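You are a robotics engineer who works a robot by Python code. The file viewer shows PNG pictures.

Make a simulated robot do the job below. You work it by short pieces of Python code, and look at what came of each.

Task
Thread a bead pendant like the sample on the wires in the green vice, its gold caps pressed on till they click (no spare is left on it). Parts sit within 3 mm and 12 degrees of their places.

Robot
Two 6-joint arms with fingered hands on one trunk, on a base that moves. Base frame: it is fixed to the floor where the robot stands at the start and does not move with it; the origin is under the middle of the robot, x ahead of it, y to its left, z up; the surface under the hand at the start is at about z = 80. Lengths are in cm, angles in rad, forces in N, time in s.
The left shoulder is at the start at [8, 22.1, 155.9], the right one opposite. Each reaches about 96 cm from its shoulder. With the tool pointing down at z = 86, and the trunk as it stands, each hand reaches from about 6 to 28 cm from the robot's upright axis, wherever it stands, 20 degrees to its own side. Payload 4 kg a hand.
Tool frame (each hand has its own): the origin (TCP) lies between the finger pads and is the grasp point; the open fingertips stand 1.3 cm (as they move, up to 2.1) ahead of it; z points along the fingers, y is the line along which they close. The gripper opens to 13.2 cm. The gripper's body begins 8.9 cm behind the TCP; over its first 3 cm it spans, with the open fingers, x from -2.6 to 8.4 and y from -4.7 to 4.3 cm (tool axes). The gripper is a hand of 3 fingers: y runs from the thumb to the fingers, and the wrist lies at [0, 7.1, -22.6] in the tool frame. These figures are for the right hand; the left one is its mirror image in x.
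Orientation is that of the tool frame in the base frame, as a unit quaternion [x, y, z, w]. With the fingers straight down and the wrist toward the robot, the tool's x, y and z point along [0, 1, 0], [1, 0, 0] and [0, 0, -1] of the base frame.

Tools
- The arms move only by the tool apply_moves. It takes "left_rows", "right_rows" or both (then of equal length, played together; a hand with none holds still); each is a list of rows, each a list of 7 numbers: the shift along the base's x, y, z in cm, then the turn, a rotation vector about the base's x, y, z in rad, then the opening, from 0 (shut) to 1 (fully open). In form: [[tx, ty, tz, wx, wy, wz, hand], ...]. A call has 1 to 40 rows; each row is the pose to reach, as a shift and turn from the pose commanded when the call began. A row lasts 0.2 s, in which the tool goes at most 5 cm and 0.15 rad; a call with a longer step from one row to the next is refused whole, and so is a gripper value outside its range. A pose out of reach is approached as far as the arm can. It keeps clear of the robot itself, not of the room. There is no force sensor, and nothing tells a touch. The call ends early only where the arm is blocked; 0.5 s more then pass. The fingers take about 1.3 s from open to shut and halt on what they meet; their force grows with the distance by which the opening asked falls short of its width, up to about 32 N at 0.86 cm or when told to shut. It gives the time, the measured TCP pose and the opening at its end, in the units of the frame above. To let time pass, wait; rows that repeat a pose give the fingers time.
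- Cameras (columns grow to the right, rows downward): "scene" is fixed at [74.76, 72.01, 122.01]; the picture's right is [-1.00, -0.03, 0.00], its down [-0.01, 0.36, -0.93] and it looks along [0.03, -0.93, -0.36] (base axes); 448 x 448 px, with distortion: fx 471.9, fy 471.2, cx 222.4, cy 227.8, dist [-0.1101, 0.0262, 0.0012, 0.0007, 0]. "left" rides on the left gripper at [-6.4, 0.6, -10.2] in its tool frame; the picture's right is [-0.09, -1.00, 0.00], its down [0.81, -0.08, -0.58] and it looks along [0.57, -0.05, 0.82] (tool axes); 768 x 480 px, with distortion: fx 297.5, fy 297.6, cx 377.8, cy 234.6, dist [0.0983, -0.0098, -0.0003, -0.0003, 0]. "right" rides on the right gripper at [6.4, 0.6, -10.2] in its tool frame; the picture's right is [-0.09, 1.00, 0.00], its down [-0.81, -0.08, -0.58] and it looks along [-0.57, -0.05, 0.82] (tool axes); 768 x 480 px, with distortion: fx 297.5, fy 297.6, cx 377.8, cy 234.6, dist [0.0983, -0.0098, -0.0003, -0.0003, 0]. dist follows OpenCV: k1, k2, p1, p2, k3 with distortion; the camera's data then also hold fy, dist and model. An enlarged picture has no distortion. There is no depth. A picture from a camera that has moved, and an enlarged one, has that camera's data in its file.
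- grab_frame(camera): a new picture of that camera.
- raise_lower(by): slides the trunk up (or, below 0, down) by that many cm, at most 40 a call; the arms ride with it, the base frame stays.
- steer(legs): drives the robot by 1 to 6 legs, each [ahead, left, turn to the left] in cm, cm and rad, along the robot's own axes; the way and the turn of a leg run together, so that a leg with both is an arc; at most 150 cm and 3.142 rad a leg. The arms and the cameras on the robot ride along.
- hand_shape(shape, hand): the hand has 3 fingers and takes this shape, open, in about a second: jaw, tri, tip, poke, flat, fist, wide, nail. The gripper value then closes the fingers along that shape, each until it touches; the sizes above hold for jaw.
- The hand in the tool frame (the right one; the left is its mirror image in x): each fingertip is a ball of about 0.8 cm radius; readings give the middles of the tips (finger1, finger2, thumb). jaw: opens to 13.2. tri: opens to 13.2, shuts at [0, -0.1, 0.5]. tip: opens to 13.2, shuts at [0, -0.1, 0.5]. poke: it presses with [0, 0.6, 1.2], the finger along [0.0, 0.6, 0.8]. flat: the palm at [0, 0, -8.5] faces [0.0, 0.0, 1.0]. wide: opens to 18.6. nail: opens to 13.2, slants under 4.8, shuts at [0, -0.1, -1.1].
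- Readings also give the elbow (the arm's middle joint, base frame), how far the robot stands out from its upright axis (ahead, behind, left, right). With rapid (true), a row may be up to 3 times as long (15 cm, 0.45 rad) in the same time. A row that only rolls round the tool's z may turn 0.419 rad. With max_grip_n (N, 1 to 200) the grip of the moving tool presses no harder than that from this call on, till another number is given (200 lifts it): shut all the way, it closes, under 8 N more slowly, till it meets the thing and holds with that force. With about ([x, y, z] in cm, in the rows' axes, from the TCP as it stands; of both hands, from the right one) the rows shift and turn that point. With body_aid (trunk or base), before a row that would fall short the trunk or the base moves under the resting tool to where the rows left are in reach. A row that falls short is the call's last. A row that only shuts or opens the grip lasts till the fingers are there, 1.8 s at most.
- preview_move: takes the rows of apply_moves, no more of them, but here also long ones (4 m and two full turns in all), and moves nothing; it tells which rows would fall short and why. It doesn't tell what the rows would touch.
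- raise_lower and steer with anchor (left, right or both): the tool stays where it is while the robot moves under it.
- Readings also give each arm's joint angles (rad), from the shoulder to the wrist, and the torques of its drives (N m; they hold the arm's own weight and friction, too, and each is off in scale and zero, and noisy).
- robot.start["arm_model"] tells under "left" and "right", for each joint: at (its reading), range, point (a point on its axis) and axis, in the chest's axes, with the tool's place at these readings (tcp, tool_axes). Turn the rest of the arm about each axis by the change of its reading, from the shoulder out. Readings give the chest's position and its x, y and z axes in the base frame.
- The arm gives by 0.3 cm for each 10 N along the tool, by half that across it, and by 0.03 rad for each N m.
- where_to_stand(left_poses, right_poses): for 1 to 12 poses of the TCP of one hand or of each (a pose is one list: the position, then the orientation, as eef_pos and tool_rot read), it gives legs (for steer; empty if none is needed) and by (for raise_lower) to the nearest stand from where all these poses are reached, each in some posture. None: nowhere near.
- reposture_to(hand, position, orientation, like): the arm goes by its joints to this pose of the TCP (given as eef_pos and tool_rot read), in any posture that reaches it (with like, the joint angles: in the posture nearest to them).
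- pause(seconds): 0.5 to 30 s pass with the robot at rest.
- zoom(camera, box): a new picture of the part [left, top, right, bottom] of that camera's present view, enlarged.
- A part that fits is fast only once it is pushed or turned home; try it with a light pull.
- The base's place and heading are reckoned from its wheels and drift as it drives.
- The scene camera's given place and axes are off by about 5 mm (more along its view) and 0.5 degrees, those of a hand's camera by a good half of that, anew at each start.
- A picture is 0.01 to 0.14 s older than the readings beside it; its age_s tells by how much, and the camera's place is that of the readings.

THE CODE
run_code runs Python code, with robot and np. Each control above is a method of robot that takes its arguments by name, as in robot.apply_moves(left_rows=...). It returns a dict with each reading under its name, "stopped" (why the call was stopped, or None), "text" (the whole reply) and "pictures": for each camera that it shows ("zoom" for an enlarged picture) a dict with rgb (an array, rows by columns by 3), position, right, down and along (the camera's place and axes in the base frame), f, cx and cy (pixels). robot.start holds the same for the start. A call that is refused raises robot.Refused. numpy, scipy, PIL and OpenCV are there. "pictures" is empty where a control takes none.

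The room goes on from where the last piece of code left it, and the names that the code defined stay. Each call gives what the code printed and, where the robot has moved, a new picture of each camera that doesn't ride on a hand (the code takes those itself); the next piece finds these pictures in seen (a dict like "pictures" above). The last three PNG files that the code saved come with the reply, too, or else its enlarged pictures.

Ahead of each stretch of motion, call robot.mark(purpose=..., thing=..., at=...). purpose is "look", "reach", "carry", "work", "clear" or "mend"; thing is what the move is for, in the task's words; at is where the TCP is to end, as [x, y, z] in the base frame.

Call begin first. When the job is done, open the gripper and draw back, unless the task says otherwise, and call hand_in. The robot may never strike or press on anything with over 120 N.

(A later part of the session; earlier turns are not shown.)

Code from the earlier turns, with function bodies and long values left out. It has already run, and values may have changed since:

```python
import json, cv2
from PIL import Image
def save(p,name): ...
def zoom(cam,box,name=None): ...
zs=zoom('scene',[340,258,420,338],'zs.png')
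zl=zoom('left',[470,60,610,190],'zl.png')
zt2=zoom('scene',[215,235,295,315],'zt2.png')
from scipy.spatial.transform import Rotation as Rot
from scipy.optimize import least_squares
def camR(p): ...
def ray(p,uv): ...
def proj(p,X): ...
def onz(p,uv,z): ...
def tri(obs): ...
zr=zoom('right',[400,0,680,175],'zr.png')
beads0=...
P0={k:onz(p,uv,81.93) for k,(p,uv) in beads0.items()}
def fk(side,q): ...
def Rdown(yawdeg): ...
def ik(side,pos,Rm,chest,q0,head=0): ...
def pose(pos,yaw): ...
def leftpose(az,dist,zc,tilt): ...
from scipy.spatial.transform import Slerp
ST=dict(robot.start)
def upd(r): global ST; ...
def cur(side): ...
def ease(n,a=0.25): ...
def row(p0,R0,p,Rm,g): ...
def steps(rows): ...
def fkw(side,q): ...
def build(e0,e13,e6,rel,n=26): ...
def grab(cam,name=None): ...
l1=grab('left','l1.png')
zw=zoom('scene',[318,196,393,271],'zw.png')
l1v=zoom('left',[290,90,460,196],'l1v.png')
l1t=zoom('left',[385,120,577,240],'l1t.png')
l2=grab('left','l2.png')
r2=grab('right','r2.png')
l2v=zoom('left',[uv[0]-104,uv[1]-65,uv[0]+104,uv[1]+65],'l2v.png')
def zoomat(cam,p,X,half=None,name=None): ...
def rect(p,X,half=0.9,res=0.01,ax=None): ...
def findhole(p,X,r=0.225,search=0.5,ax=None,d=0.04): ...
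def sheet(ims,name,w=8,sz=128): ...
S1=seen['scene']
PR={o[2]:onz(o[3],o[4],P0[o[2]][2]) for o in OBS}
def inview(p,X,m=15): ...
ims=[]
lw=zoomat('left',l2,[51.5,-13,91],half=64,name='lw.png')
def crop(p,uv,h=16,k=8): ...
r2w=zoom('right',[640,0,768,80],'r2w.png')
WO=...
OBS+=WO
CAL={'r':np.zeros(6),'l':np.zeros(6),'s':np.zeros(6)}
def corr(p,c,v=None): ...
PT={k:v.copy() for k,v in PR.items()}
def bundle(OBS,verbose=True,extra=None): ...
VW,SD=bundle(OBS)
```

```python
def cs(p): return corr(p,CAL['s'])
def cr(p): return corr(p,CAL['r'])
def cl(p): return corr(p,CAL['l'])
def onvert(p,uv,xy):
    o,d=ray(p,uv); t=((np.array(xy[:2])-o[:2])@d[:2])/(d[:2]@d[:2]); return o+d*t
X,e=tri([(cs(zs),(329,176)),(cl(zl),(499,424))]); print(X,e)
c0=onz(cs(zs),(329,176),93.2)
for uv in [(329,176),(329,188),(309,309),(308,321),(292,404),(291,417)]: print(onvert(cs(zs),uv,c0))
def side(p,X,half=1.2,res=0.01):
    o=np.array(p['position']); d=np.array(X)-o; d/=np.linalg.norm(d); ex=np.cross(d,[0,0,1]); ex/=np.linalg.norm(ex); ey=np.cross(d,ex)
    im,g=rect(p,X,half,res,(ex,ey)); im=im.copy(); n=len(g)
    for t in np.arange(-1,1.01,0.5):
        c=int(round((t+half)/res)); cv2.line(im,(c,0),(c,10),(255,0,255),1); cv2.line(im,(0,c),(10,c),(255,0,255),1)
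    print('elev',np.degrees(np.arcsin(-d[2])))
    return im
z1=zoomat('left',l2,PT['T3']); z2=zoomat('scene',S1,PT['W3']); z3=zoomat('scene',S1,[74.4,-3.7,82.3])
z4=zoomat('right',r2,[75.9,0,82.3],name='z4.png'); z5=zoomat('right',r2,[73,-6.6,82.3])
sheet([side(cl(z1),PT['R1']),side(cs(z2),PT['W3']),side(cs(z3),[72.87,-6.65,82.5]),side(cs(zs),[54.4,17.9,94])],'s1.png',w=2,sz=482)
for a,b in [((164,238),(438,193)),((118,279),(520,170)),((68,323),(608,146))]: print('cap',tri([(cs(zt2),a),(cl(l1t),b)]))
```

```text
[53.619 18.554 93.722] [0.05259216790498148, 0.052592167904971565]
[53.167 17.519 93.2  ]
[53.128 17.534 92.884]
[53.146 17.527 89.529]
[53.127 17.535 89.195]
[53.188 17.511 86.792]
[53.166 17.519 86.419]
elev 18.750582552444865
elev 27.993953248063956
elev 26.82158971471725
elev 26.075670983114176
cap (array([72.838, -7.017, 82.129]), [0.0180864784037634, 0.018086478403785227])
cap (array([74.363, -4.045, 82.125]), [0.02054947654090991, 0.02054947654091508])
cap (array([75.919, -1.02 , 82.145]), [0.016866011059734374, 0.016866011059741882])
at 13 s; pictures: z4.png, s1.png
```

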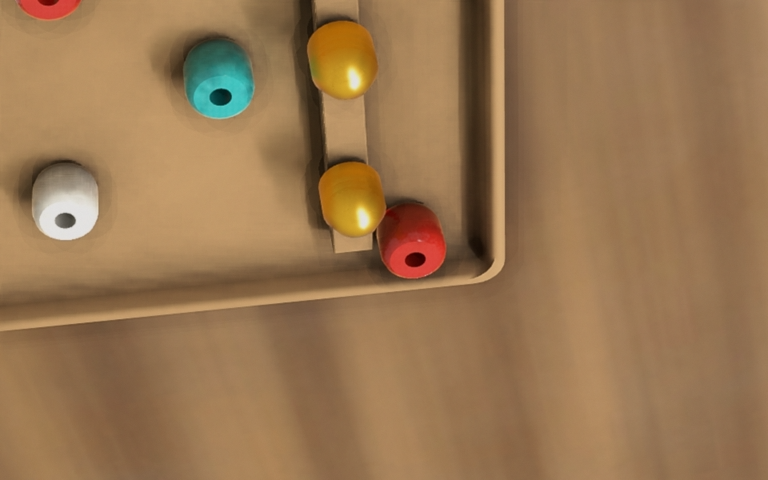

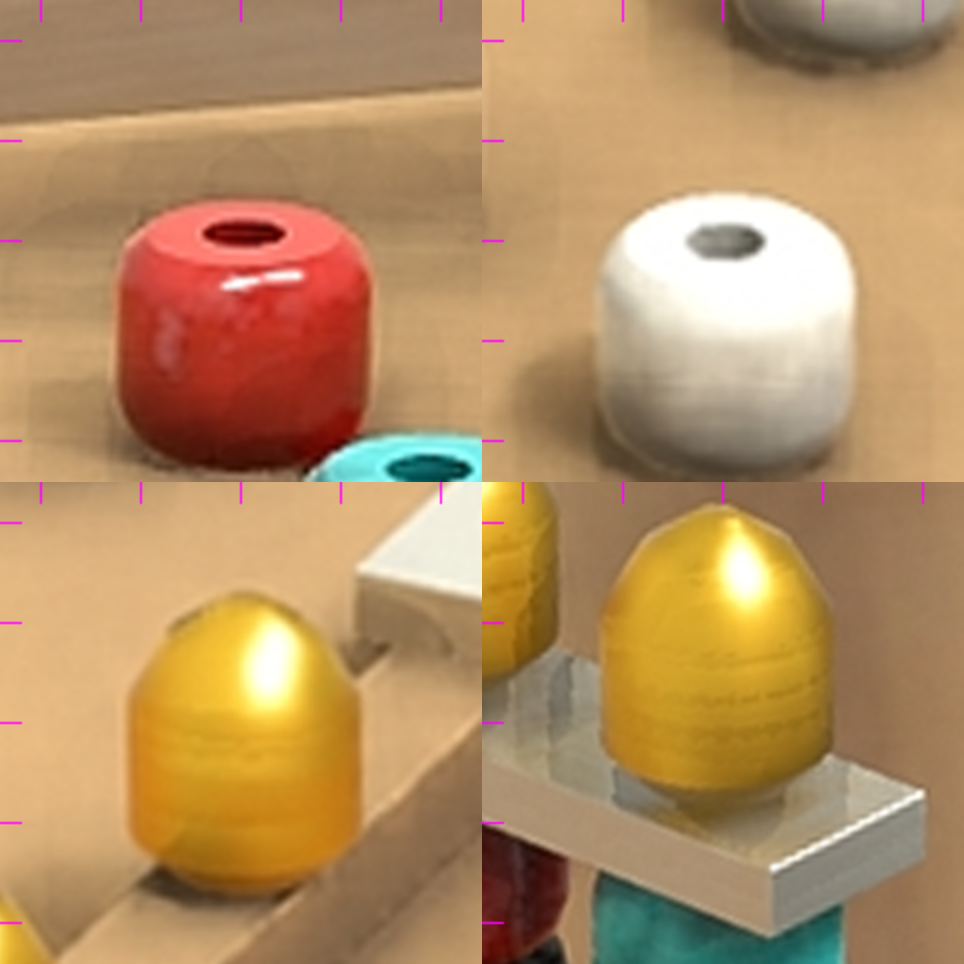

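```python
aL=np.arctan2(*(PT['H5']-PT['H0'])[[1,0]]); eu=np.array([np.cos(aL),np.sin(aL),0]); ev=np.array([-np.sin(aL),np.cos(aL),0]); print(np.degrees(aL))
z6=zoomat('scene',S1,PT['R4'])
def plan(p,X,half=3.0,ax=None):
    ax=ax or (eu,-ev)
    im,g=rect(p,X,half,half/240,ax); im=im.copy()
    for t in np.arange(-int(half),int(half)+.1,1):
        c=int(round((t+half)/(half/240)))
        for t2 in np.arange(-int(half),int(half)+.1,1):
            cv2.circle(im,(c,int(round((t2+half)/(half/240)))),2,(255,0,255),-1)
    return im
Xc=PT['R4'].copy(); Xc[2]=81.56
sheet([plan(cr(z4),Xc),plan(cl(l1t),Xc),plan(cs(z6),Xc)],'s1.png',w=3,sz=481)
save(z6,'z6.png')
```

```text
62.70336944183215
at 13 s; pictures: s1.png, z6.png
```

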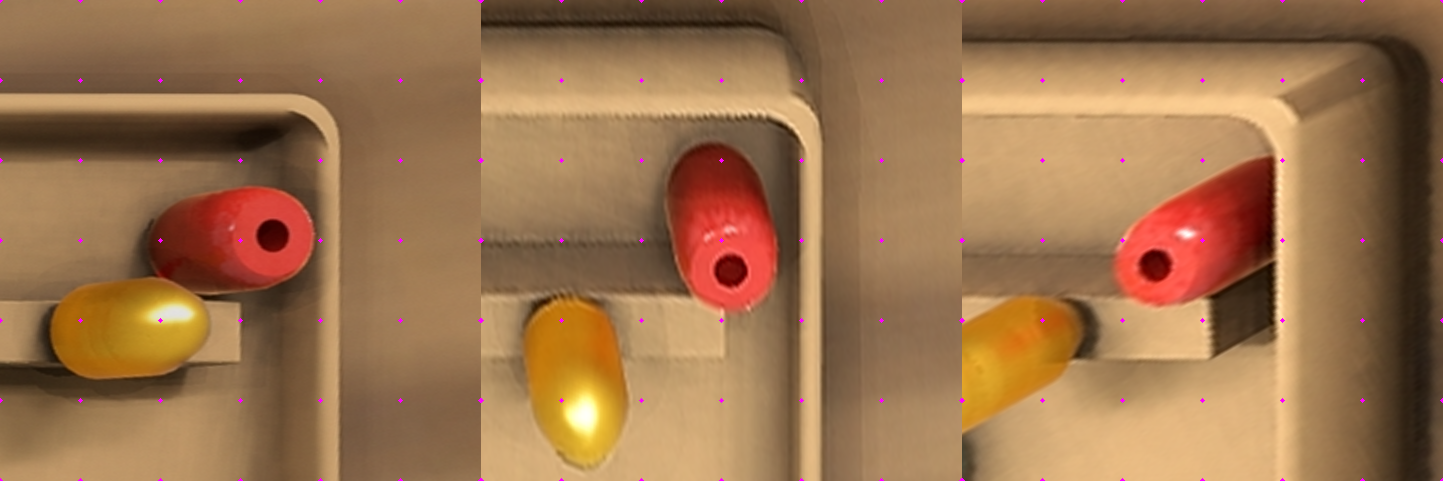

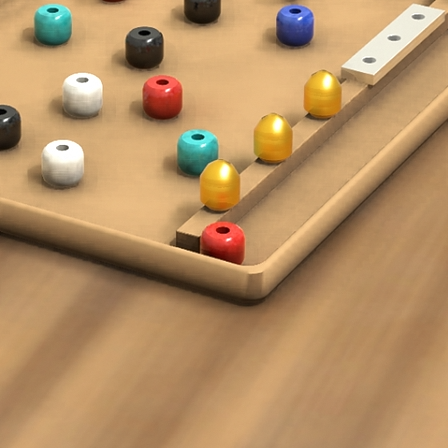

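```python
CMD={'p':cur('right')[0],'R':cur('right')[1],'g':1.0}
LOG=[]
def play(poses,**kw):
    rows=[row(CMD['p'],CMD['R'],np.array(p,float),Rm,g) for p,Rm,g in poses]
    r=upd(robot.apply_moves(right_rows=rows,**kw))
    p,Rm,g=poses[-1]; CMD.update(p=np.array(p,float),R=Rm,g=g)
    pm,Rr=cur('right'); er=Rot.from_matrix(Rr@Rm.T).as_rotvec()
    LOG.append((CMD['p'].copy(),Rm,pm,Rr))
    print('t',r['t'],'stop',r['stopped'],'pos',pm,'err',pm-CMD['p'],'rot',er*1000,'gap',r['right_finger_gap'],r['right_fingertips'])
    if r['stopped']: print(r['text']); CMD.update(p=pm,R=Rr)
    return r
def line(p1,R1=None,g=None,n=None,v=3.0,w=0.12,a=0.3):
    p0,R0,g0=CMD['p'],CMD['R'],CMD['g']; p1=np.array(p1,float); R1=R0 if R1 is None else R1; g=g0 if g is None else g
    ang=Rot.from_matrix(R1@R0.T).magnitude()
    n=n or max(2,int(np.ceil(max(np.linalg.norm(p1-p0)/v,ang/w)/(1-a))))
    sl=Slerp([0,1],Rot.from_matrix([R0,R1]))
    return [(p0+(p1-p0)*u,sl(min(u,1)).as_matrix(),g0+(g-g0)*u) for u in ease(n,a)]
tgt=[PT['T1'][0],PT['T1'][1],85.0]
robot.mark(purpose='reach',thing='teal bead',at=tgt)
r=play(line(tgt,Rdown(130),0.17,n=9))
r3=grab('right','r3.png'); l3=grab('left')
za=zoomat('left',l3,np.array(tgt)+[0,0,1.5],half=80); Image.fromarray(za['rgb'][::-1,::-1]).save('za.png')
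zb=zoomat('scene',S1,np.array(tgt)+[0,0,2],half=45,name='zb.png')
```

```text
t 15.4 stop None pos [ 73.24 -22.22  84.95] err [ 0.02   0.119 -0.05 ] rot [3.076 3.248 2.316] gap 2.2 [[1.23, 1.67, 0.42], [-1.25, 1.61, 0.42], [0.1, -1.42, 0.13]]
at 15 s; pictures: scene, r3.png, za.png, zb.png
```

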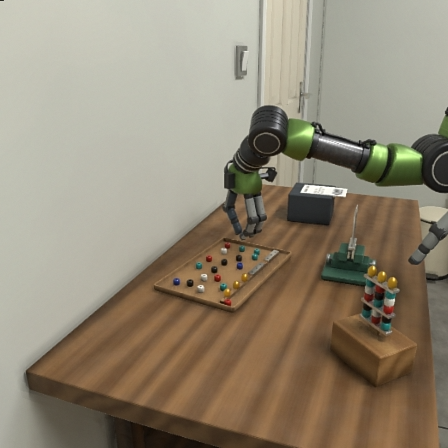

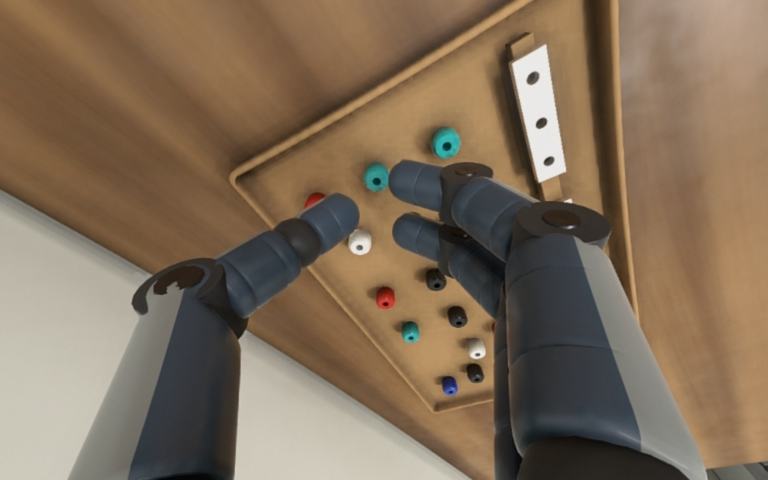

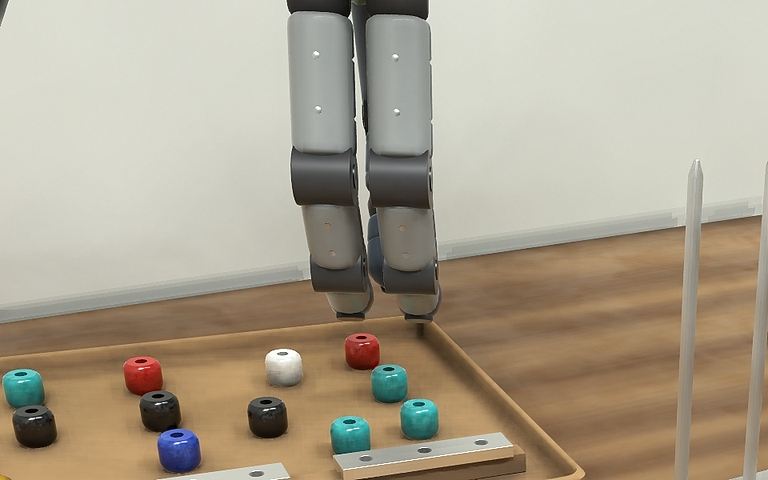

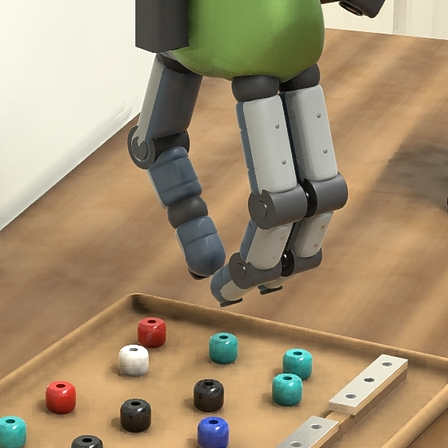

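```python
pm,Rm=cur('right')
za=zoomat('right',r3,pm+Rm@[0,0,0.5],half=100,name='za.png')
zb=zoomat('scene',S1,pm+[0,0,0.5],half=25)
zc=zoomat('left',l3,pm+[0,0,0.5],half=40)
tipsT=np.array(ST['right_fingertips']); tipsW=pm+tipsT@Rm.T
def draw(p,pts,r=0.8,k=1):
    im=cv2.resize(p['rgb'],None,fx=k,fy=k,interpolation=cv2.INTER_CUBIC)
    for X in pts:
        d=X-p['position']; d/=np.linalg.norm(d); a=np.cross(d,[0,0,1.]); a/=np.linalg.norm(a); b=np.cross(d,a)
        t=np.linspace(0,2*np.pi,60); uv=(proj(p,X+r*(np.cos(t)[:,None]*a+np.sin(t)[:,None]*b))+.5)*k-.5
        cv2.polylines(im,[np.round(uv*8).astype(np.int32)],True,(255,0,255),1,cv2.LINE_AA,3)
    return im
Image.fromarray(draw(cr(za),tipsW)).save('za.png'); Image.fromarray(draw(cs(zb),tipsW,k=2)).save('zb.png'); Image.fromarray(draw(cl(zc),tipsW)[::-1,::-1]).save('zc.png')
print(robot.pause.__doc__)
```

```text
None
at 15 s; pictures: za.png, zb.png, zc.png
```

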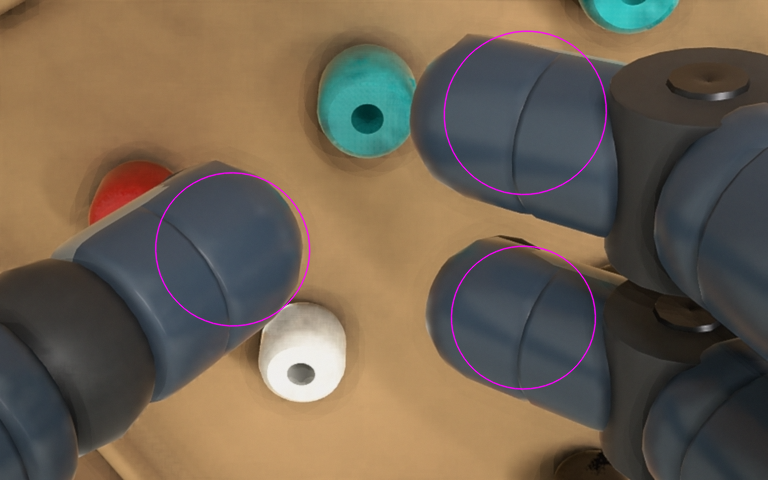

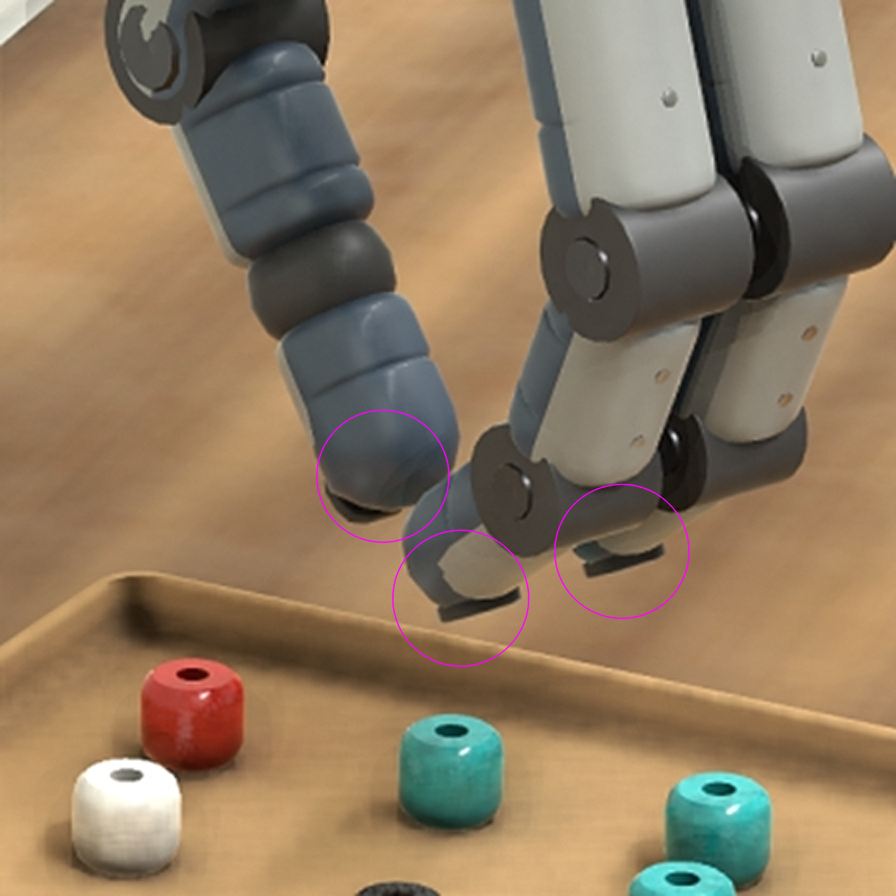

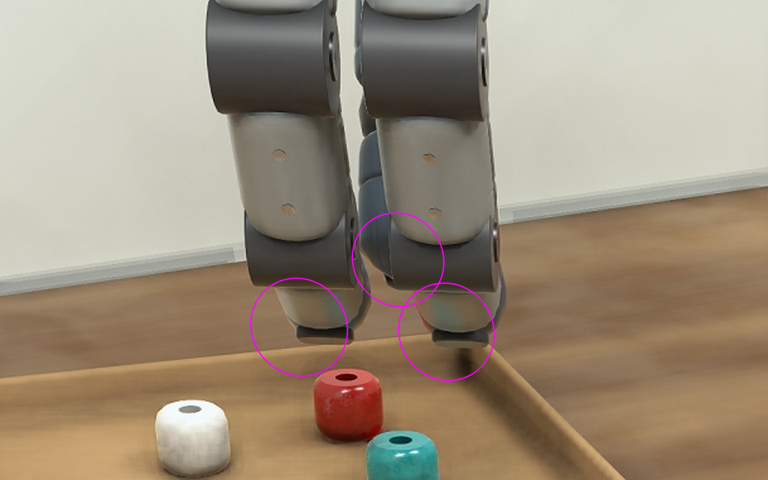

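```python
g=robot.grab_frame(camera='right'); print(g['text']); print(g.keys())
fl=lambda uv:(767-uv[0],479-uv[1])
h2=lambda uv:((uv[0]+.5)/2-.5,(uv[1]+.5)/2-.5)
for nm,obs in [('f1',[(cr(za),(491,117)),(cl(zc),fl((457,298)))]),('f2',[(cr(za),(497,308)),(cl(zc),fl((322,295))),(cs(zb),h2((469,548)))]),('th',[(cr(za),(226,242)),(cs(zb),h2((392,445)))])]:
    X,e=tri(obs); print(nm,Rm.T@(X-pm),np.round(e,2))
X,e=tri([(cl(zc),fl((322,337))),(cs(zb),h2((480,607)))]); print('nail2',Rm.T@(X-pm),e)
X,e=tri([(cl(zc),fl((460,341))),(cs(zb),h2((624,563)))]); print('nail1',Rm.T@(X-pm),e)
ims=[]
for k in ['T1','T2','W1','K1','K2','R2','T4','K3','H0','H1','H2','W2','R3','W3','B2','K4']:
    z=zoomat('right',r3,PT[k]); Xn,uv,sc,v=findhole(cr(z),PT[k],search=0.4); ims.append(v); print(k,Xn-PT[k],round(sc,2))
    if sc>0.45: OBS.append(('r','r3',k,z,uv))
VW,SD=bundle(OBS)
```

```text
taken
dict_keys(['stopped', 'text', 'taken', 'pictures'])
f1 [ 1.42   1.31  -0.041] [0.02 0.02]
f2 [-0.844  1.296 -0.014] [0.04 0.03 0.01]
th [ 0.332 -1.453 -0.176] [0.05 0.05]
nail2 [-0.889  1.55   0.626] [0.020478215449078963, 0.020478215449100338]
nail1 [1.432 1.496 0.657] [0.022515563879486077, 0.02251556387947894]
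T1 [-0.055  0.045  0.   ] 0.58
T2 [-0.015  0.015  0.   ] 0.56
W1 [-0.105  0.025  0.   ] 0.46
K1 [-0.395 -0.015  0.   ] 0.12
K2 [-0.095 -0.025  0.   ] 1.15
R2 [-0.135 -0.015  0.   ] 0.72
T4 [-0.165 -0.055  0.   ] 0.73
K3 [-0.125 -0.065  0.   ] 1.1
H0 [0.035 0.015 0.   ] 1.45
H1 [ 0.015 -0.005  0.   ] 1.49
H2 [ 0.015 -0.035  0.   ] 1.01
W2 [-0.155 -0.105  0.   ] 0.56
R3 [0.105 0.035 0.   ] 0.18
W3 [ 0.105 -0.385  0.   ] 0.02
B2 [-0.215 -0.115  0.   ] 0.79
K4 [-0.185 -0.135  0.   ] 1.03
r [0.032 0.167 0.167] [-0.306  2.514  0.9  ] sd [0.102 0.123 0.133] [1.227 1.724 2.008]
l [0.073 0.044 0.043] [ 1.8   -0.201  0.838] sd [0.125 0.138 0.133] [1.374 2.04  1.597]
s [ 0.057 -0.135 -0.141] [0.779 3.145 5.093] sd [0.226 0.162 0.231] [0.881 2.223 1.253]
l1 [-0.009 -0.001  0.027] [-0.813 -0.293 -0.439]
l2 [ 0.011  0.001 -0.027] [0.689 0.257 0.482]
r0 [ 0.427 -0.356 -0.   ] [-0.076  0.014  0.005]
r2 [-0.005  0.02  -0.057] [-0.3    0.301  0.604]
r3 [ 0.001 -0.019  0.055] [ 0.002 -0.395 -0.648]
rms 0.006254598726256759 [('s', 'H0', np.float64(0.018)), ('s', 'T3', np.float64(0.015)), ('s', 'H2', np.float64(0.014)), ('s', 'H5', np.float64(0.014)), ('s', 'H4', np.float64(0.014))]
at 15 s; pictures: 125_zoom.png, 126_zoom.png, 127_zoom.png
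```

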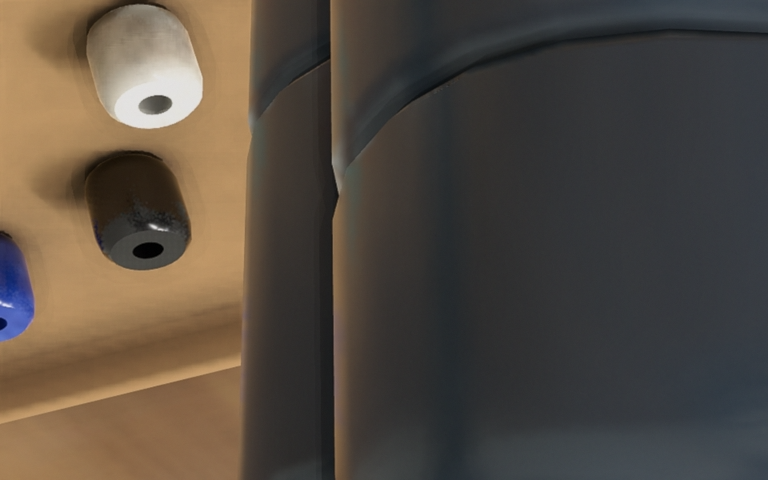

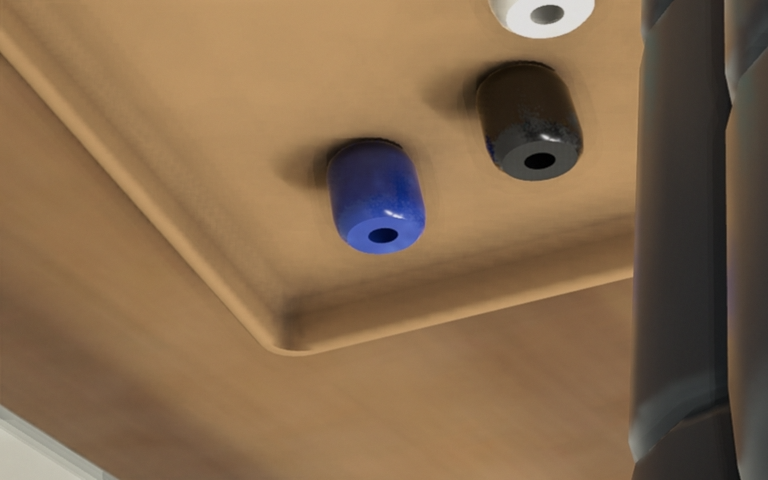

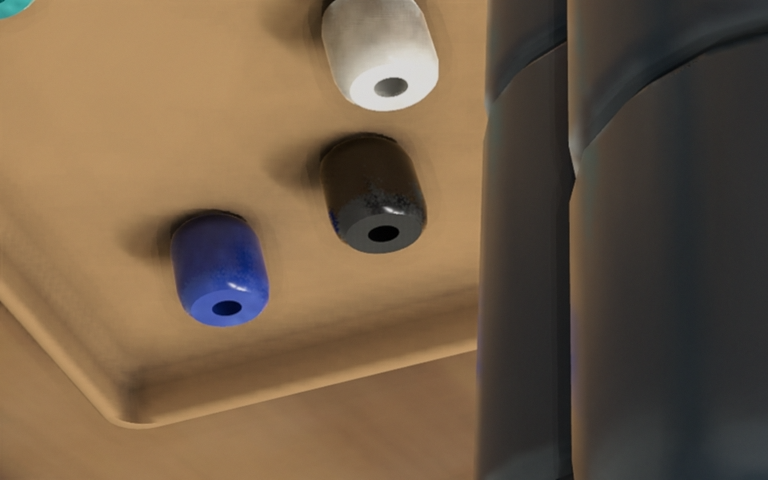

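```python
pv=robot.preview_move(right_rows=[[0,0,0,0,0,0,0.17]]); print(pv['text'],pv.keys()); print(tipsW)
r3b=grab('right'); print(r3b['position'],r3['position'],r3b['age_s'])
zb=zoomat('scene',S1,pm+[0,0,4],half=50,name='zb.png')
print(r['text'])
print(PT['T1'],PT['tB'],PT['bB'])
print('table z', tri([(cs(S1),(27,375)),(cr(r2),(347,405))]), tri([(cs(S1),(248,184)),(cl(l1),(303,283))]))
```

```text
every row is in reach
right fingertips at the last pose, as now bent (base frame): [[71.3, -21.9, 84.6], [73.1, -20.4, 84.6], [74.1, -23.5, 84.9]] dict_keys(['stopped', 'text', 'every row is in reach', 'right fingertips at the last pose, as now bent (base frame)', 'pictures'])
[[ 71.222 -21.735  84.538]
 [ 73.157 -20.182  84.537]
 [ 74.078 -23.37   84.814]]
[ 68.07 -26.03  95.16] [ 68.07 -26.03  95.16] 0.029
t: 15.4
left_eef_pos: [41.0, 4.34, 93.33]
left_tool_rot: [0.86, -0.474, 0.164, 0.094]
left_finger_gap: 13.19
left_shape: jaw
left_fingertips: [[-1.2, 7.42, 0.52], [1.21, 7.38, 0.49], [-0.05, -7.48, 0.34]]
left_joint angles: [-0.918, -0.295, 0.0, 2.47, -0.663, -1.693, -1.772]
left_joint torques: [-0.67, 1.32, -0.95, 7.03, -0.34, 0.49, 0.09]
left_elbow: [12.03, 31.66, 97.87]
right_eef_pos: [73.24, -22.22, 84.95]
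right_tool_rot: [-0.343, 0.939, 0.002, -0.001]
right_finger_gap: 2.2
right_shape: tip
right_fingertips: [[1.23, 1.67, 0.42], [-1.25, 1.61, 0.42], [0.1, -1.42, 0.13]]
right_joint angles: [-0.021, 0.403, 0.0, 1.447, -0.531, -1.393, -2.276]
right_joint torques: [0.5, 19.33, -0.23, 8.38, -0.73, 0.52, -0.13]
right_elbow: [34.69, -17.96, 102.11]
right joints allow a turn about the tool's z of: [1.222, -0.698]
trunk travel left (down, up): [-60.2, 23.8]
robot x, y, heading: [8.56, 3.8, 0.003]
stands out: [69.6, 29.0, 36.3, 32.3]
chest position: [8.79, 3.99, 134.97]
chest axes: [[1.0, 0.0001, -0.002], [-0.0001, 1.0, 0.0002], [0.002, -0.0002, 1.0]]
[ 73.412 -22.359  81.796] [ 51.881 -13.261  94.089] [ 51.865 -13.242  86.873]
table z (array([104.053,  19.987,  79.79 ]), [0.29316983279400777, 0.29316983279400105]) (array([ 71.028, -80.159,  79.931]), [0.17175264660900677, 0.17175264660900413])
at 15 s; pictures: scene, zb.png
```

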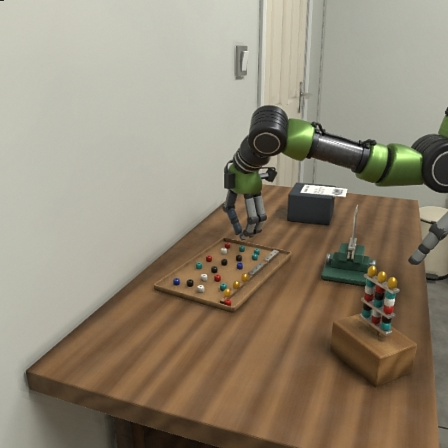

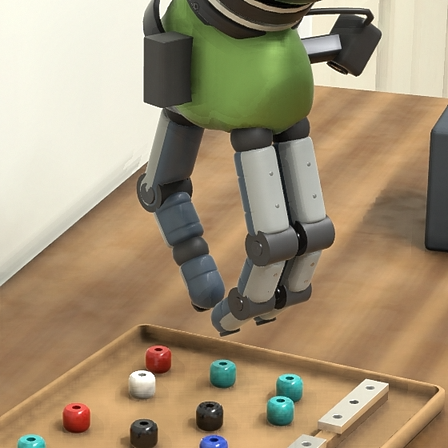

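```python
RC_T=np.array([6.4,0.6,-10.2])
def toolcam(p,pm,Rm):
    q=dict(p); q['position']=Rm.T@(np.array(p['position'])-pm)
    for k in('right','down','along'): q[k]=Rm.T@np.array(p[k])
    return q
pr2=np.array([70.58,-17.98,97.23]); Rr2=Rot.from_quat([-0.501,0.866,0.003,-0.002]).as_matrix()
t2=toolcam(r2,pr2,Rr2); print(t2['position'],camR(t2)); t3=toolcam(r3,pm,Rm); print(t3['position'],camR(t3))
op=np.array([[1.2,7.4,0.5],[-1.2,7.4,0.5],[0,-7.5,0.4]])
im=draw(cr(t2),op,k=5)
a=im[5*180:5*290,5*130:5*240]; b=im[5*130:5*240,5*515:5*625]
Image.fromarray(np.hstack([a,b])).save('za.png')
tl=toolcam(l2,*cur('left')); im=draw(cl(tl),op,k=5)
a=im[5*140:5*250,5*130:5*240]; b=im[5*190:5*300,5*500:5*610]
Image.fromarray(np.hstack([a,b])).save('zb.png')
```

```text
[  6.508   0.511 -10.314] [[-0.093  0.996  0.001]
 [-0.814 -0.076 -0.576]
 [-0.573 -0.054  0.818]]
[  6.414   0.465 -10.205] [[-0.092  0.996  0.001]
 [-0.814 -0.074 -0.577]
 [-0.574 -0.054  0.817]]
at 15 s; pictures: za.png, zb.png
```

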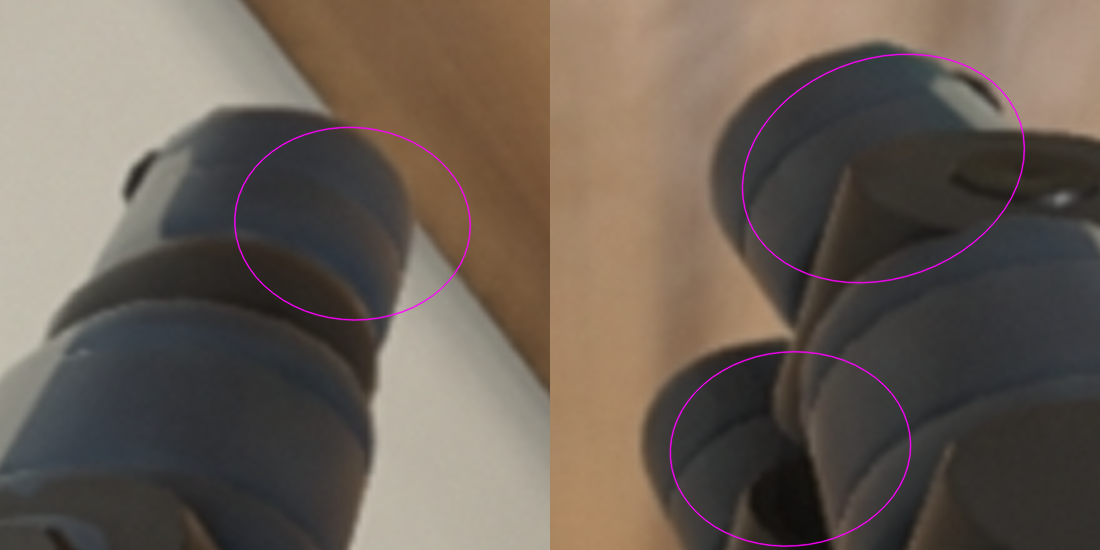

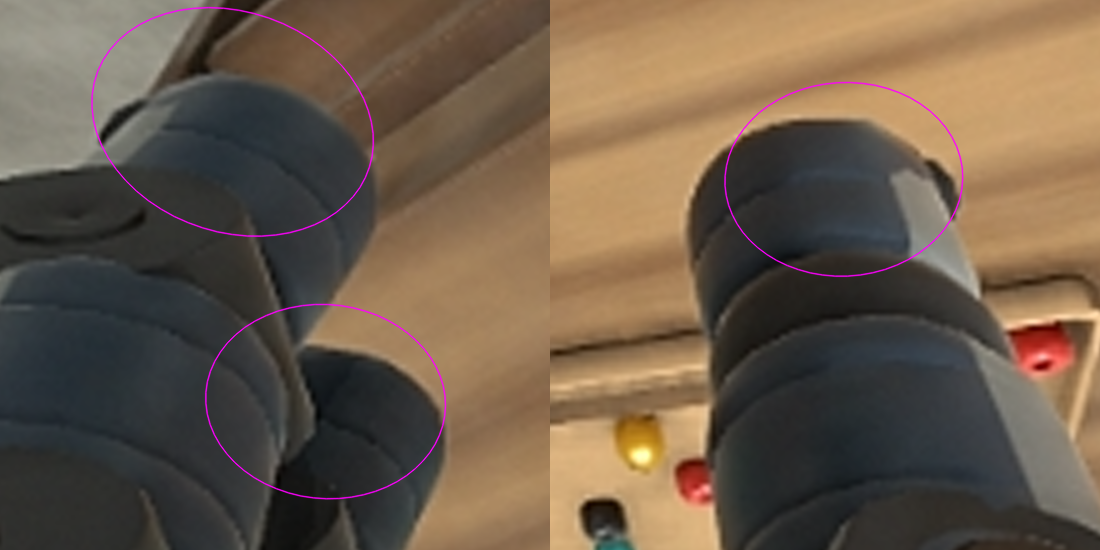

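```python
RCAM=camR(t2)
def toolpose(p):
    Rm=camR(p).T@RCAM; return np.array(p['position'])-Rm@RC_T,Rm
p3,R3=toolpose(r3); print(p3,CMD['p'],toolpose(r2)[0])
tn=dict(r2); tn['position']=RC_T.copy(); tn['right'],tn['down'],tn['along']=RCAM
ln=dict(l2); ln['position']=RC_T*[-1,1,1]; ln['right'],ln['down'],ln['along']=camR(tl)
ur=proj(cr(t2),op)+np.array([[-31,-12],[-27,-10],[-60,-20]])/5
ul=proj(cl(tl),op*[-1,1,1])+np.array([[4,55],[2,42],[-38,38]])/5
TOOL=[('r',tn,op[i],ur[i]) for i in range(3)]+[('l',ln,op[i]*[-1,1,1],ul[i]) for i in range(3)]
zq=dict(za); zq['position']=RC_T.copy(); zq['right'],zq['down'],zq['along']=camR(za)@R3
tipsT=np.array([[1.2,1.64,0.42],[-1.2,1.64,0.42],[0.05,-1.42,0.13]])
TOOL+=[('r',zq,tipsT[0],(491,117)),('r',zq,tipsT[1],(497,308)),('r',zq,tipsT[2],(226,242))]
zb_old=zoomat('scene',S1,pm+[0,0,0.5],half=25)
tw=p3+tipsT@R3.T
TOOL+=[('l',zc,tw[0],fl((457,298))),('l',zc,tw[1],fl((322,295))),('s',zb_old,tw[1],h2((469,548))),('s',zb_old,tw[2],h2((392,445)))]
def bundle(OBS,verbose=True,extra=None):
    pk=sorted({o[2] for o in OBS}); vk=sorted({o[1] for o in OBS if o[1]!='s'})
    pi={k:18+6*len(vk)+3*i for i,k in enumerate(pk)}; vi={k:18+6*i for i,k in enumerate(vk)}; ci={'r':0,'l':6,'s':12}
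    x0=np.r_[CAL['r'],CAL['l'],CAL['s'],np.zeros(6*len(vk)),np.concatenate([PT[k] for k in pk])]
    Rn=np.array([camR(o[3]) for o in OBS]); Cn=np.array([o[3]['position'] for o in OBS],float)
    nd=np.array([camR(o[3])@ray(o[3],o[4])[1] for o in OBS])
    I=lambda a:np.array(a)[:,None]+np.arange(3)
    ic=I([ci[o[0]] for o in OBS]); ip=I([pi[o[2]] for o in OBS]); iv=I([vi.get(o[1],0) for o in OBS]); mv=np.array([o[1]!='s' for o in OBS])[:,None]
    tc=np.array([camR(o[1])@(o[2]-o[1]['position']) for o in TOOL]); td=np.array([camR(o[1])@ray(o[1],o[3])[1] for o in TOOL]); ti=I([ci[o[0]] for o in TOOL])
    bk=[k for k in pk if k[0] in 'RWTKB' and len(k)==2]
    def res(x):
        C=Cn+np.einsum('nji,nj->ni',Rn,x[ic])+x[iv]*mv
        d=Rot.from_rotvec(-x[iv+3]*mv).apply(x[ip]-C)
        c=Rot.from_rotvec(x[ic+3]).apply(np.einsum('nij,nj->ni',Rn,d))
        return (c[:,:2]/c[:,2:]-nd[:,:2]/nd[:,2:])*c[:,2:]
    def tres(x):
        c=Rot.from_rotvec(x[ti+3]).apply(tc-x[ti]); return (c[:,:2]/c[:,2:]-td[:,:2]/td[:,2:])*c[:,2:]
    sig=np.array([0.015 if o[0]=='s' else 0.01 for o in OBS])[:,None]
    def f(x):
        r=[(res(x)/sig).ravel(),tres(x).ravel()/0.1,x[0:3]/.3,x[3:6]/.005,x[6:9]/.3,x[9:12]/.005,x[12:15]/.6,x[15:18]/.009]
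        for k in vk:
            v=x[vi[k]:vi[k]+6]
            r.append(v/([.5,.5,.06,.002,.002,.006] if k in('r0','l0') else [.06,.06,.06,.002,.002,.002]))
        zb=np.array([x[pi[k]+2] for k in bk]); r.append((zb-zb.mean())/0.01)
        if extra: r.append(extra(lambda k:x[pi[k]:pi[k]+3]))
        return np.concatenate(r)
    s=least_squares(f,x0,loss='soft_l1',f_scale=2.5); x=s.x
    sd=np.sqrt(np.diag(np.linalg.inv(s.jac.T@s.jac)))
    for k in ci: CAL[k]=x[ci[k]:ci[k]+6].copy()
    for k in pk: PT[k]=x[pi[k]:pi[k]+3].copy()
    VW={k:x[vi[k]:vi[k]+6] for k in vk}
    if verbose:
        for k in ci: print(k,CAL[k][:3],CAL[k][3:]*1000,'sd',sd[ci[k]:ci[k]+3],sd[ci[k]+3:ci[k]+6]*1000)
        for k in vk: print(k,VW[k][:3],VW[k][3:]*1000)
        e=np.linalg.norm(res(x),axis=1); print('rms',np.sqrt((e**2).mean())); print(tres(x).T)
    return VW,{k:sd[pi[k]:pi[k]+3] for k in pk}
VW,SD=bundle(OBS)
for k in ['T1','R4','H0','tA','tB','tC','bB']: print(k,PT[k],SD[k])
Image.fromarray(draw(cr(za),tw)).save('za.png'); Image.fromarray(draw(cs(zb_old),tw,k=2)).save('zb.png'); Image.fromarray(draw(cl(zc),tw)[::-1,::-1]).save('zc.png')
```

```text
[ 73.322 -22.316  84.963] [ 73.22  -22.339  85.   ] [ 70.604 -18.118  97.343]
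r [0.293 0.184 0.334] [-0.018  2.942  1.392] sd [0.046 0.042 0.058] [1.54  1.842 1.995]
l [ 0.177 -0.25  -0.162] [-0.659 -0.407  1.016] sd [0.074 0.057 0.084] [1.58  1.857 1.773]
s [ 0.075  0.161 -0.489] [0.549 2.884 4.98 ] sd [0.189 0.085 0.174] [0.734 1.921 1.069]
l1 [-0.021  0.017  0.058] [-2.698 -1.75  -0.737]
l2 [ 0.017 -0.03  -0.022] [ 0.017 -0.453  0.568]
r0 [ 0.109  0.063 -0.007] [-0.084  0.199 -0.186]
r2 [ 0.046  0.05  -0.09 ] [-0.255 -0.12   0.36 ]
r3 [-0.015 -0.029  0.024] [-0.336 -0.087 -0.907]
rms 0.005819119424229438
[[ 0.061  0.041 -0.078  0.004 -0.007  0.056  0.103  0.12  -0.162 -0.06   0.06   0.012 -0.093]
 [-0.016  0.033  0.109 -0.005  0.012  0.044 -0.112 -0.012  0.036 -0.093 -0.082  0.145 -0.044]]
T1 [ 73.354 -22.091  81.599] [0.048 0.06  0.058]
R4 [75.934  1.576 81.604] [0.06  0.062 0.057]
H0 [ 66.366 -19.509  81.568] [0.044 0.055 0.057]
tA [ 51.193 -14.787  93.907] [0.047 0.061 0.052]
tB [ 51.787 -12.987  93.903] [0.046 0.06  0.052]
tC [ 52.381 -11.185  93.904] [0.046 0.059 0.051]
bB [ 51.769 -12.964  86.673] [0.05  0.064 0.061]
at 15 s; pictures: za.png, zb.png, zc.png
```

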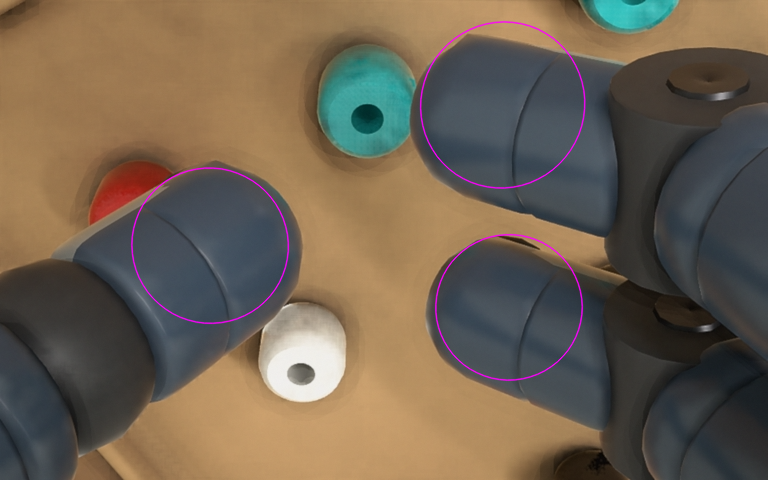

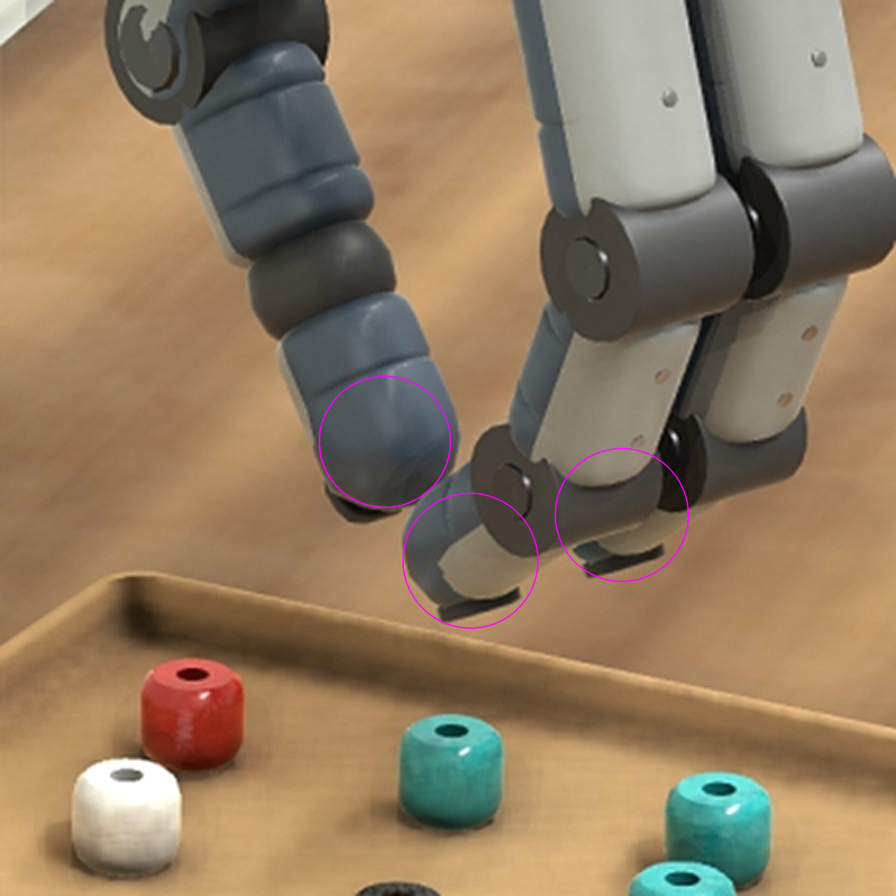

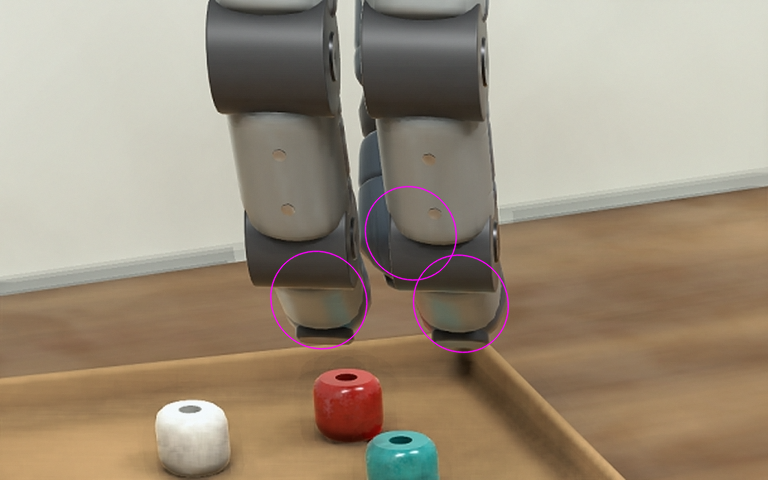

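```python
def ontoolx(p,uv,x):
    o,d=ray(cr(p),uv); o=R3.T@(o-p3); d=R3.T@d; return o+d*(x-o[0])/d[0]
print('DIP',ontoolx(za,(708,80),2.1),'PIP',ontoolx(r3,(561,221),2.25),'thIP',ontoolx(za,(75,355),0.05),'thMP',ontoolx(r3,(175,283),1.1))
o,d=ray(cs(zb_old),h2((510,492))); o=R3.T@(o-p3); d=R3.T@d; print('DIP2',o+d*(-2.1-o[0])/d[0])
o,d=ray(cs(zb_old),h2((322,280))); o=R3.T@(o-p3); d=R3.T@d; print('thIP',o+d*(0-o[0])/d[0])
ZB=np.mean([PT[k][2] for k in beads0]); ZF=ZB-1.1; print(ZB)
caps0=[tri([(cs(zt2),a),(cl(l1t),b)])[0] for a,b in [((164,238),(438,193)),((118,279),(520,170)),((68,323),(608,146))]]; print(caps0)
O=PT['R4'].copy(); O[2]=0
uvof=lambda X:np.array([(np.array(X)-O)@eu,(np.array(X)-O)@ev])
print({k:uvof(PT[k]) for k in PT if k[0] in 'RWTKBH' and len(k)==2},[uvof(c) for c in caps0])
print('rim',[uvof(onz(cr(r2),uv,ZB-0.31)) for uv in [(216,45),(452,5),(450,290),(314,300)]])
```

```text
DIP [ 2.1    3.157 -1.378] PIP [ 2.25   4.299 -4.638] thIP [ 0.05  -2.458 -1.634] thMP [ 1.1   -4.701 -4.429]
DIP2 [-2.1    3.354 -1.193]
thIP [ 0.    -2.579 -1.646]
81.60260695586803
[array([72.908, -6.607, 81.755]), array([74.437, -3.62 , 81.751]), array([75.999, -0.58 , 81.772])]
{'R1': array([-22.217, -12.155]), 'W1': array([-19.07, -11.35]), 'T1': array([-22.215,  -8.561]), 'T2': array([-22.22 ,  -4.964]), 'T3': array([-19.621,  -4.209]), 'K1': array([-17.466,  -6.827]), 'K2': array([-14.238,  -8.559]), 'B1': array([-14.231,  -4.963]), 'R2': array([-14.231, -12.151]), 'T4': array([-10.241, -12.155]), 'K3': array([-10.242,  -8.557]), 'W2': array([-6.246, -8.562]), 'R3': array([-7.382, -6.23 ]), 'B2': array([ -2.255, -12.153]), 'K4': array([-3.08 , -9.635]), 'W3': array([-2.017, -6.701]), 'T5': array([-4.668, -3.427]), 'R4': array([0., 0.]), 'H0': array([-23.125,  -1.167]),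 'H1': array([-21.224,  -1.166]), 'H2': array([-19.329,  -1.161]), 'H3': array([-15.932,  -1.163]), 'H4': array([-14.037,  -1.159]), 'H5': array([-12.145,  -1.158])} [array([-8.66 , -1.063]), array([-5.305, -1.053]), array([-1.886, -1.047])]
rim [array([-25.701, -14.796]), array([-25.723,   1.854]), array([1.655, 1.879]), array([  1.   , -15.007])]
at 15 s; pictures: none, as the robot has not moved
```

```python
TILT=0.09
def Rg(yaw,tilt=TILT): return Rdown(yaw)@Rot.from_euler('x',-tilt).as_matrix()
print('thumb z under tilt',(Rg(150)@[0,-1,0])[2])
BT=np.array([0,0.42,0.35])
def W(u,v,z): return O+u*eu+v*ev+np.array([0,0,z])
def ring(c,r,z): t=np.linspace(0,2*np.pi,20,endpoint=False); return np.c_[c[0]+r*np.cos(t),c[1]+r*np.sin(t),np.full(20,z)]
def seg(a,b): a=np.array(a);b=np.array(b); n=int(np.linalg.norm(b-a)/0.15)+2; return a+(b-a)*np.linspace(0,1,n)[:,None]
ZL=ZB-0.35; ZR=ZB-0.31
FIX=np.vstack([seg(W(-24.6,v,ZL),W(0.05,v,ZL)) for v in(-0.76,-1.55)]+[seg(W(0.05,-0.76,ZL),W(0.05,-1.55,ZL)),seg(W(-25.45,1.6,ZR),W(1,1.6,ZR)),seg(W(-25.45,-14.55,ZR),W(1,-14.55,ZR)),seg(W(1,1.6,ZR),W(1,-14.55,ZR)),seg(W(-25.45,1.6,ZR),W(-25.45,-14.55,ZR))])
present=set(beads0)|{'bar0','bar1','cap0','cap1','cap2'}
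def cloud(pres,skip):
    c=[FIX]
    for k in pres:
        if k==skip: continue
        if k in beads0: c+=[ring(PT[k],0.5,ZB),ring(PT[k],0.64,ZB-0.2)]
        elif k[:3]=='cap': X=caps0[int(k[3])]; c+=[ring(X,0.6,ZL+0.2),ring(X,0.6,ZL+0.9),ring(X,0.1,ZL+1.45)]
        else:
            u=[-21.22,-14.04][int(k[3])]; c+=[seg(W(u-2.9,v,ZB-0.03),W(u+2.9,v,ZB-0.03)) for v in(-0.6,-1.72)]
    return np.vstack(c)
CAPS=[([1.2,1.64,0.42],[1.2,3.25,-1.3],0.82),([-1.2,1.64,0.42],[-1.2,3.25,-1.3],0.82),([0,-1.42,0.13],[0,-2.5,-1.64],0.88)]
def clear(p,Rm,c,caps=CAPS):
    q=(c-p)@Rm; m=9
    for a,b,r_ in caps:
        a=np.array(a);b=np.array(b); t=np.clip((q-a)@(b-a)/((b-a)@(b-a)),0,1); m=min(m,np.linalg.norm(q-a-t[:,None]*(b-a),axis=1).min()-r_)
    return m
def pickpose(X,yaw,h=0.8,tilt=TILT):
    Rm=Rg(yaw,tilt); return np.array([X[0],X[1],ZF+h])-Rm@BT,Rm
CH=np.array([8.79,4.0,134.97])
yaws=np.arange(70,191,10); print('   ',yaws)
for k in beads0:
    c=cloud(present,k); out=[]
    for y in yaws:
        p,Rm=pickpose(PT[k],y); q,e,_=ik('right',p,Rm,CH,[-0.2,0.5,0,1.1,-0.5,-1.3,-np.radians(y-20)])
        out.append('%5.2f%s'%(clear(p,Rm,c),' ' if e<0.01 and q[3]>0.25 and q[6]>-2.93 else '*'))
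    print(k,''.join(out))
```

```text
thumb z under tilt -0.08987854919801105
    [ 70  80  90 100 110 120 130 140 150 160 170 180 190]
R1  0.28  0.35  0.23  0.03 -0.06 -0.14 -0.28 -0.36 -0.40 -0.39 -0.33*-0.22*-0.05*
W1 -0.26 -0.30 -0.17  0.08  0.39  0.55  0.39  0.29  0.24  0.26  0.33* 0.45* 0.34*
T1  0.28  0.35  0.48  0.38  0.25  0.22  0.29  0.10 -0.02  0.02  0.19* 0.24* 0.22*
T2 -0.01  0.22 -0.07 -0.32 -0.49 -0.53 -0.46 -0.29 -0.04  0.02  0.19* 0.37* 0.37*
T3 -0.65 -0.74 -0.63 -0.39 -0.26 -0.26 -0.22 -0.14 -0.00 -0.07 -0.18*-0.25*-0.27*
K1  0.27  0.34  0.48  0.69  0.48  0.36  0.34  0.18  0.06  0.06  0.15  0.34* 0.45*
K2  0.80  0.68  0.57  0.37  0.25  0.22  0.29  0.10 -0.02  0.02  0.19  0.24* 0.22*
B1  0.44  0.21  0.09  0.13  0.31  0.37  0.33  0.10 -0.02  0.02  0.20  0.37* 0.37*
R2  0.55* 0.67  0.56  0.31  0.06 -0.13 -0.27 -0.36 -0.40 -0.39 -0.33 -0.21*-0.05*
T4  0.34* 0.51* 0.57* 0.31* 0.06 -0.14 -0.27 -0.37 -0.40 -0.39 -0.33 -0.22*-0.05*
K3  0.31  0.37  0.56  0.56  0.66  0.43  0.31  0.11 -0.02  0.02  0.19  0.48* 0.75*
W2  0.06* 0.01* 0.05* 0.06 -0.21 -0.43 -0.60 -0.62 -0.53 -0.33 -0.07  0.15*-0.13*
R3 -0.14  0.14  0.16  0.05  0.10  0.29  0.44  0.11 -0.22 -0.53 -0.75 -0.80*-0.70*
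B2  0.54* 0.47* 0.17*-0.10*-0.35*-0.51*-0.57*-0.52*-0.40*-0.39*-0.33*-0.22*-0.31*
K4  0.13*-0.06*-0.17*-0.17*-0.07* 0.15* 0.22*-0.12 -0.43 -0.68 -0.77 -0.70 -0.48*
W3  0.52* 0.41* 0.35* 0.29*-0.03*-0.27 -0.40 -0.35 -0.18  0.11  0.44  0.78  0.87*
T5 -0.28 -0.44 -0.55 -0.62 -0.63 -0.74 -0.72 -0.80 -0.76 -0.39 -0.47 -0.57 -0.73*
R4 -0.73*-0.80 -0.76 -0.73 -0.78 -0.78 -0.77 -0.67 -0.56 -0.73 -0.71 -0.74 -0.73*
at 15 s; pictures: none, as the robot has not moved
```

```python
def meas(name=None):
    p=grab('right',name); pm,Rm=toolpose(p)
    print('  cam pose',pm,'err',pm-CMD['p'],'rot',Rot.from_matrix(Rm@CMD['R'].T).as_rotvec()*1000)
    return p,pm,Rm
CMD['p'],CMD['R']=p3.copy(),R3.copy()
pp,Rp=pickpose(PT['T1'],128,0.82)
robot.mark(purpose='reach',thing='teal bead',at=pp.tolist())
r=play(line(pp,Rp,n=5))
r4,p4,R4m=meas()
za=zoomat('right',r4,PT['T1'],half=80,name='za.png'); zb=zoomat('scene',S1,PT['T1']+[0,0,0.5],half=25,name='zb.png')
Xn,uv,sc,v=findhole(cr(za),PT['T1'],search=0.4); print(Xn-PT['T1'],sc,'in tool',R4m.T@(Xn-p4))
```

```text
t 16.8 stop None pos [ 73.74 -22.52  81.95] err [ 0.109 -0.074  0.317] rot [-8.809 -8.507 -2.689] gap 2.32 [[1.13, 1.8, 0.52], [-1.22, 1.72, 0.58], [0.03, -1.81, 0.39]]
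  cam pose [ 73.675 -22.553  81.952] err [ 0.044 -0.108  0.319] rot [-8.782 -6.36  -3.182]
[-0.115  0.025  0.   ] 0.6239719390869141 in tool [0.046 0.623 0.403]
at 17 s; pictures: scene, za.png, zb.png
```

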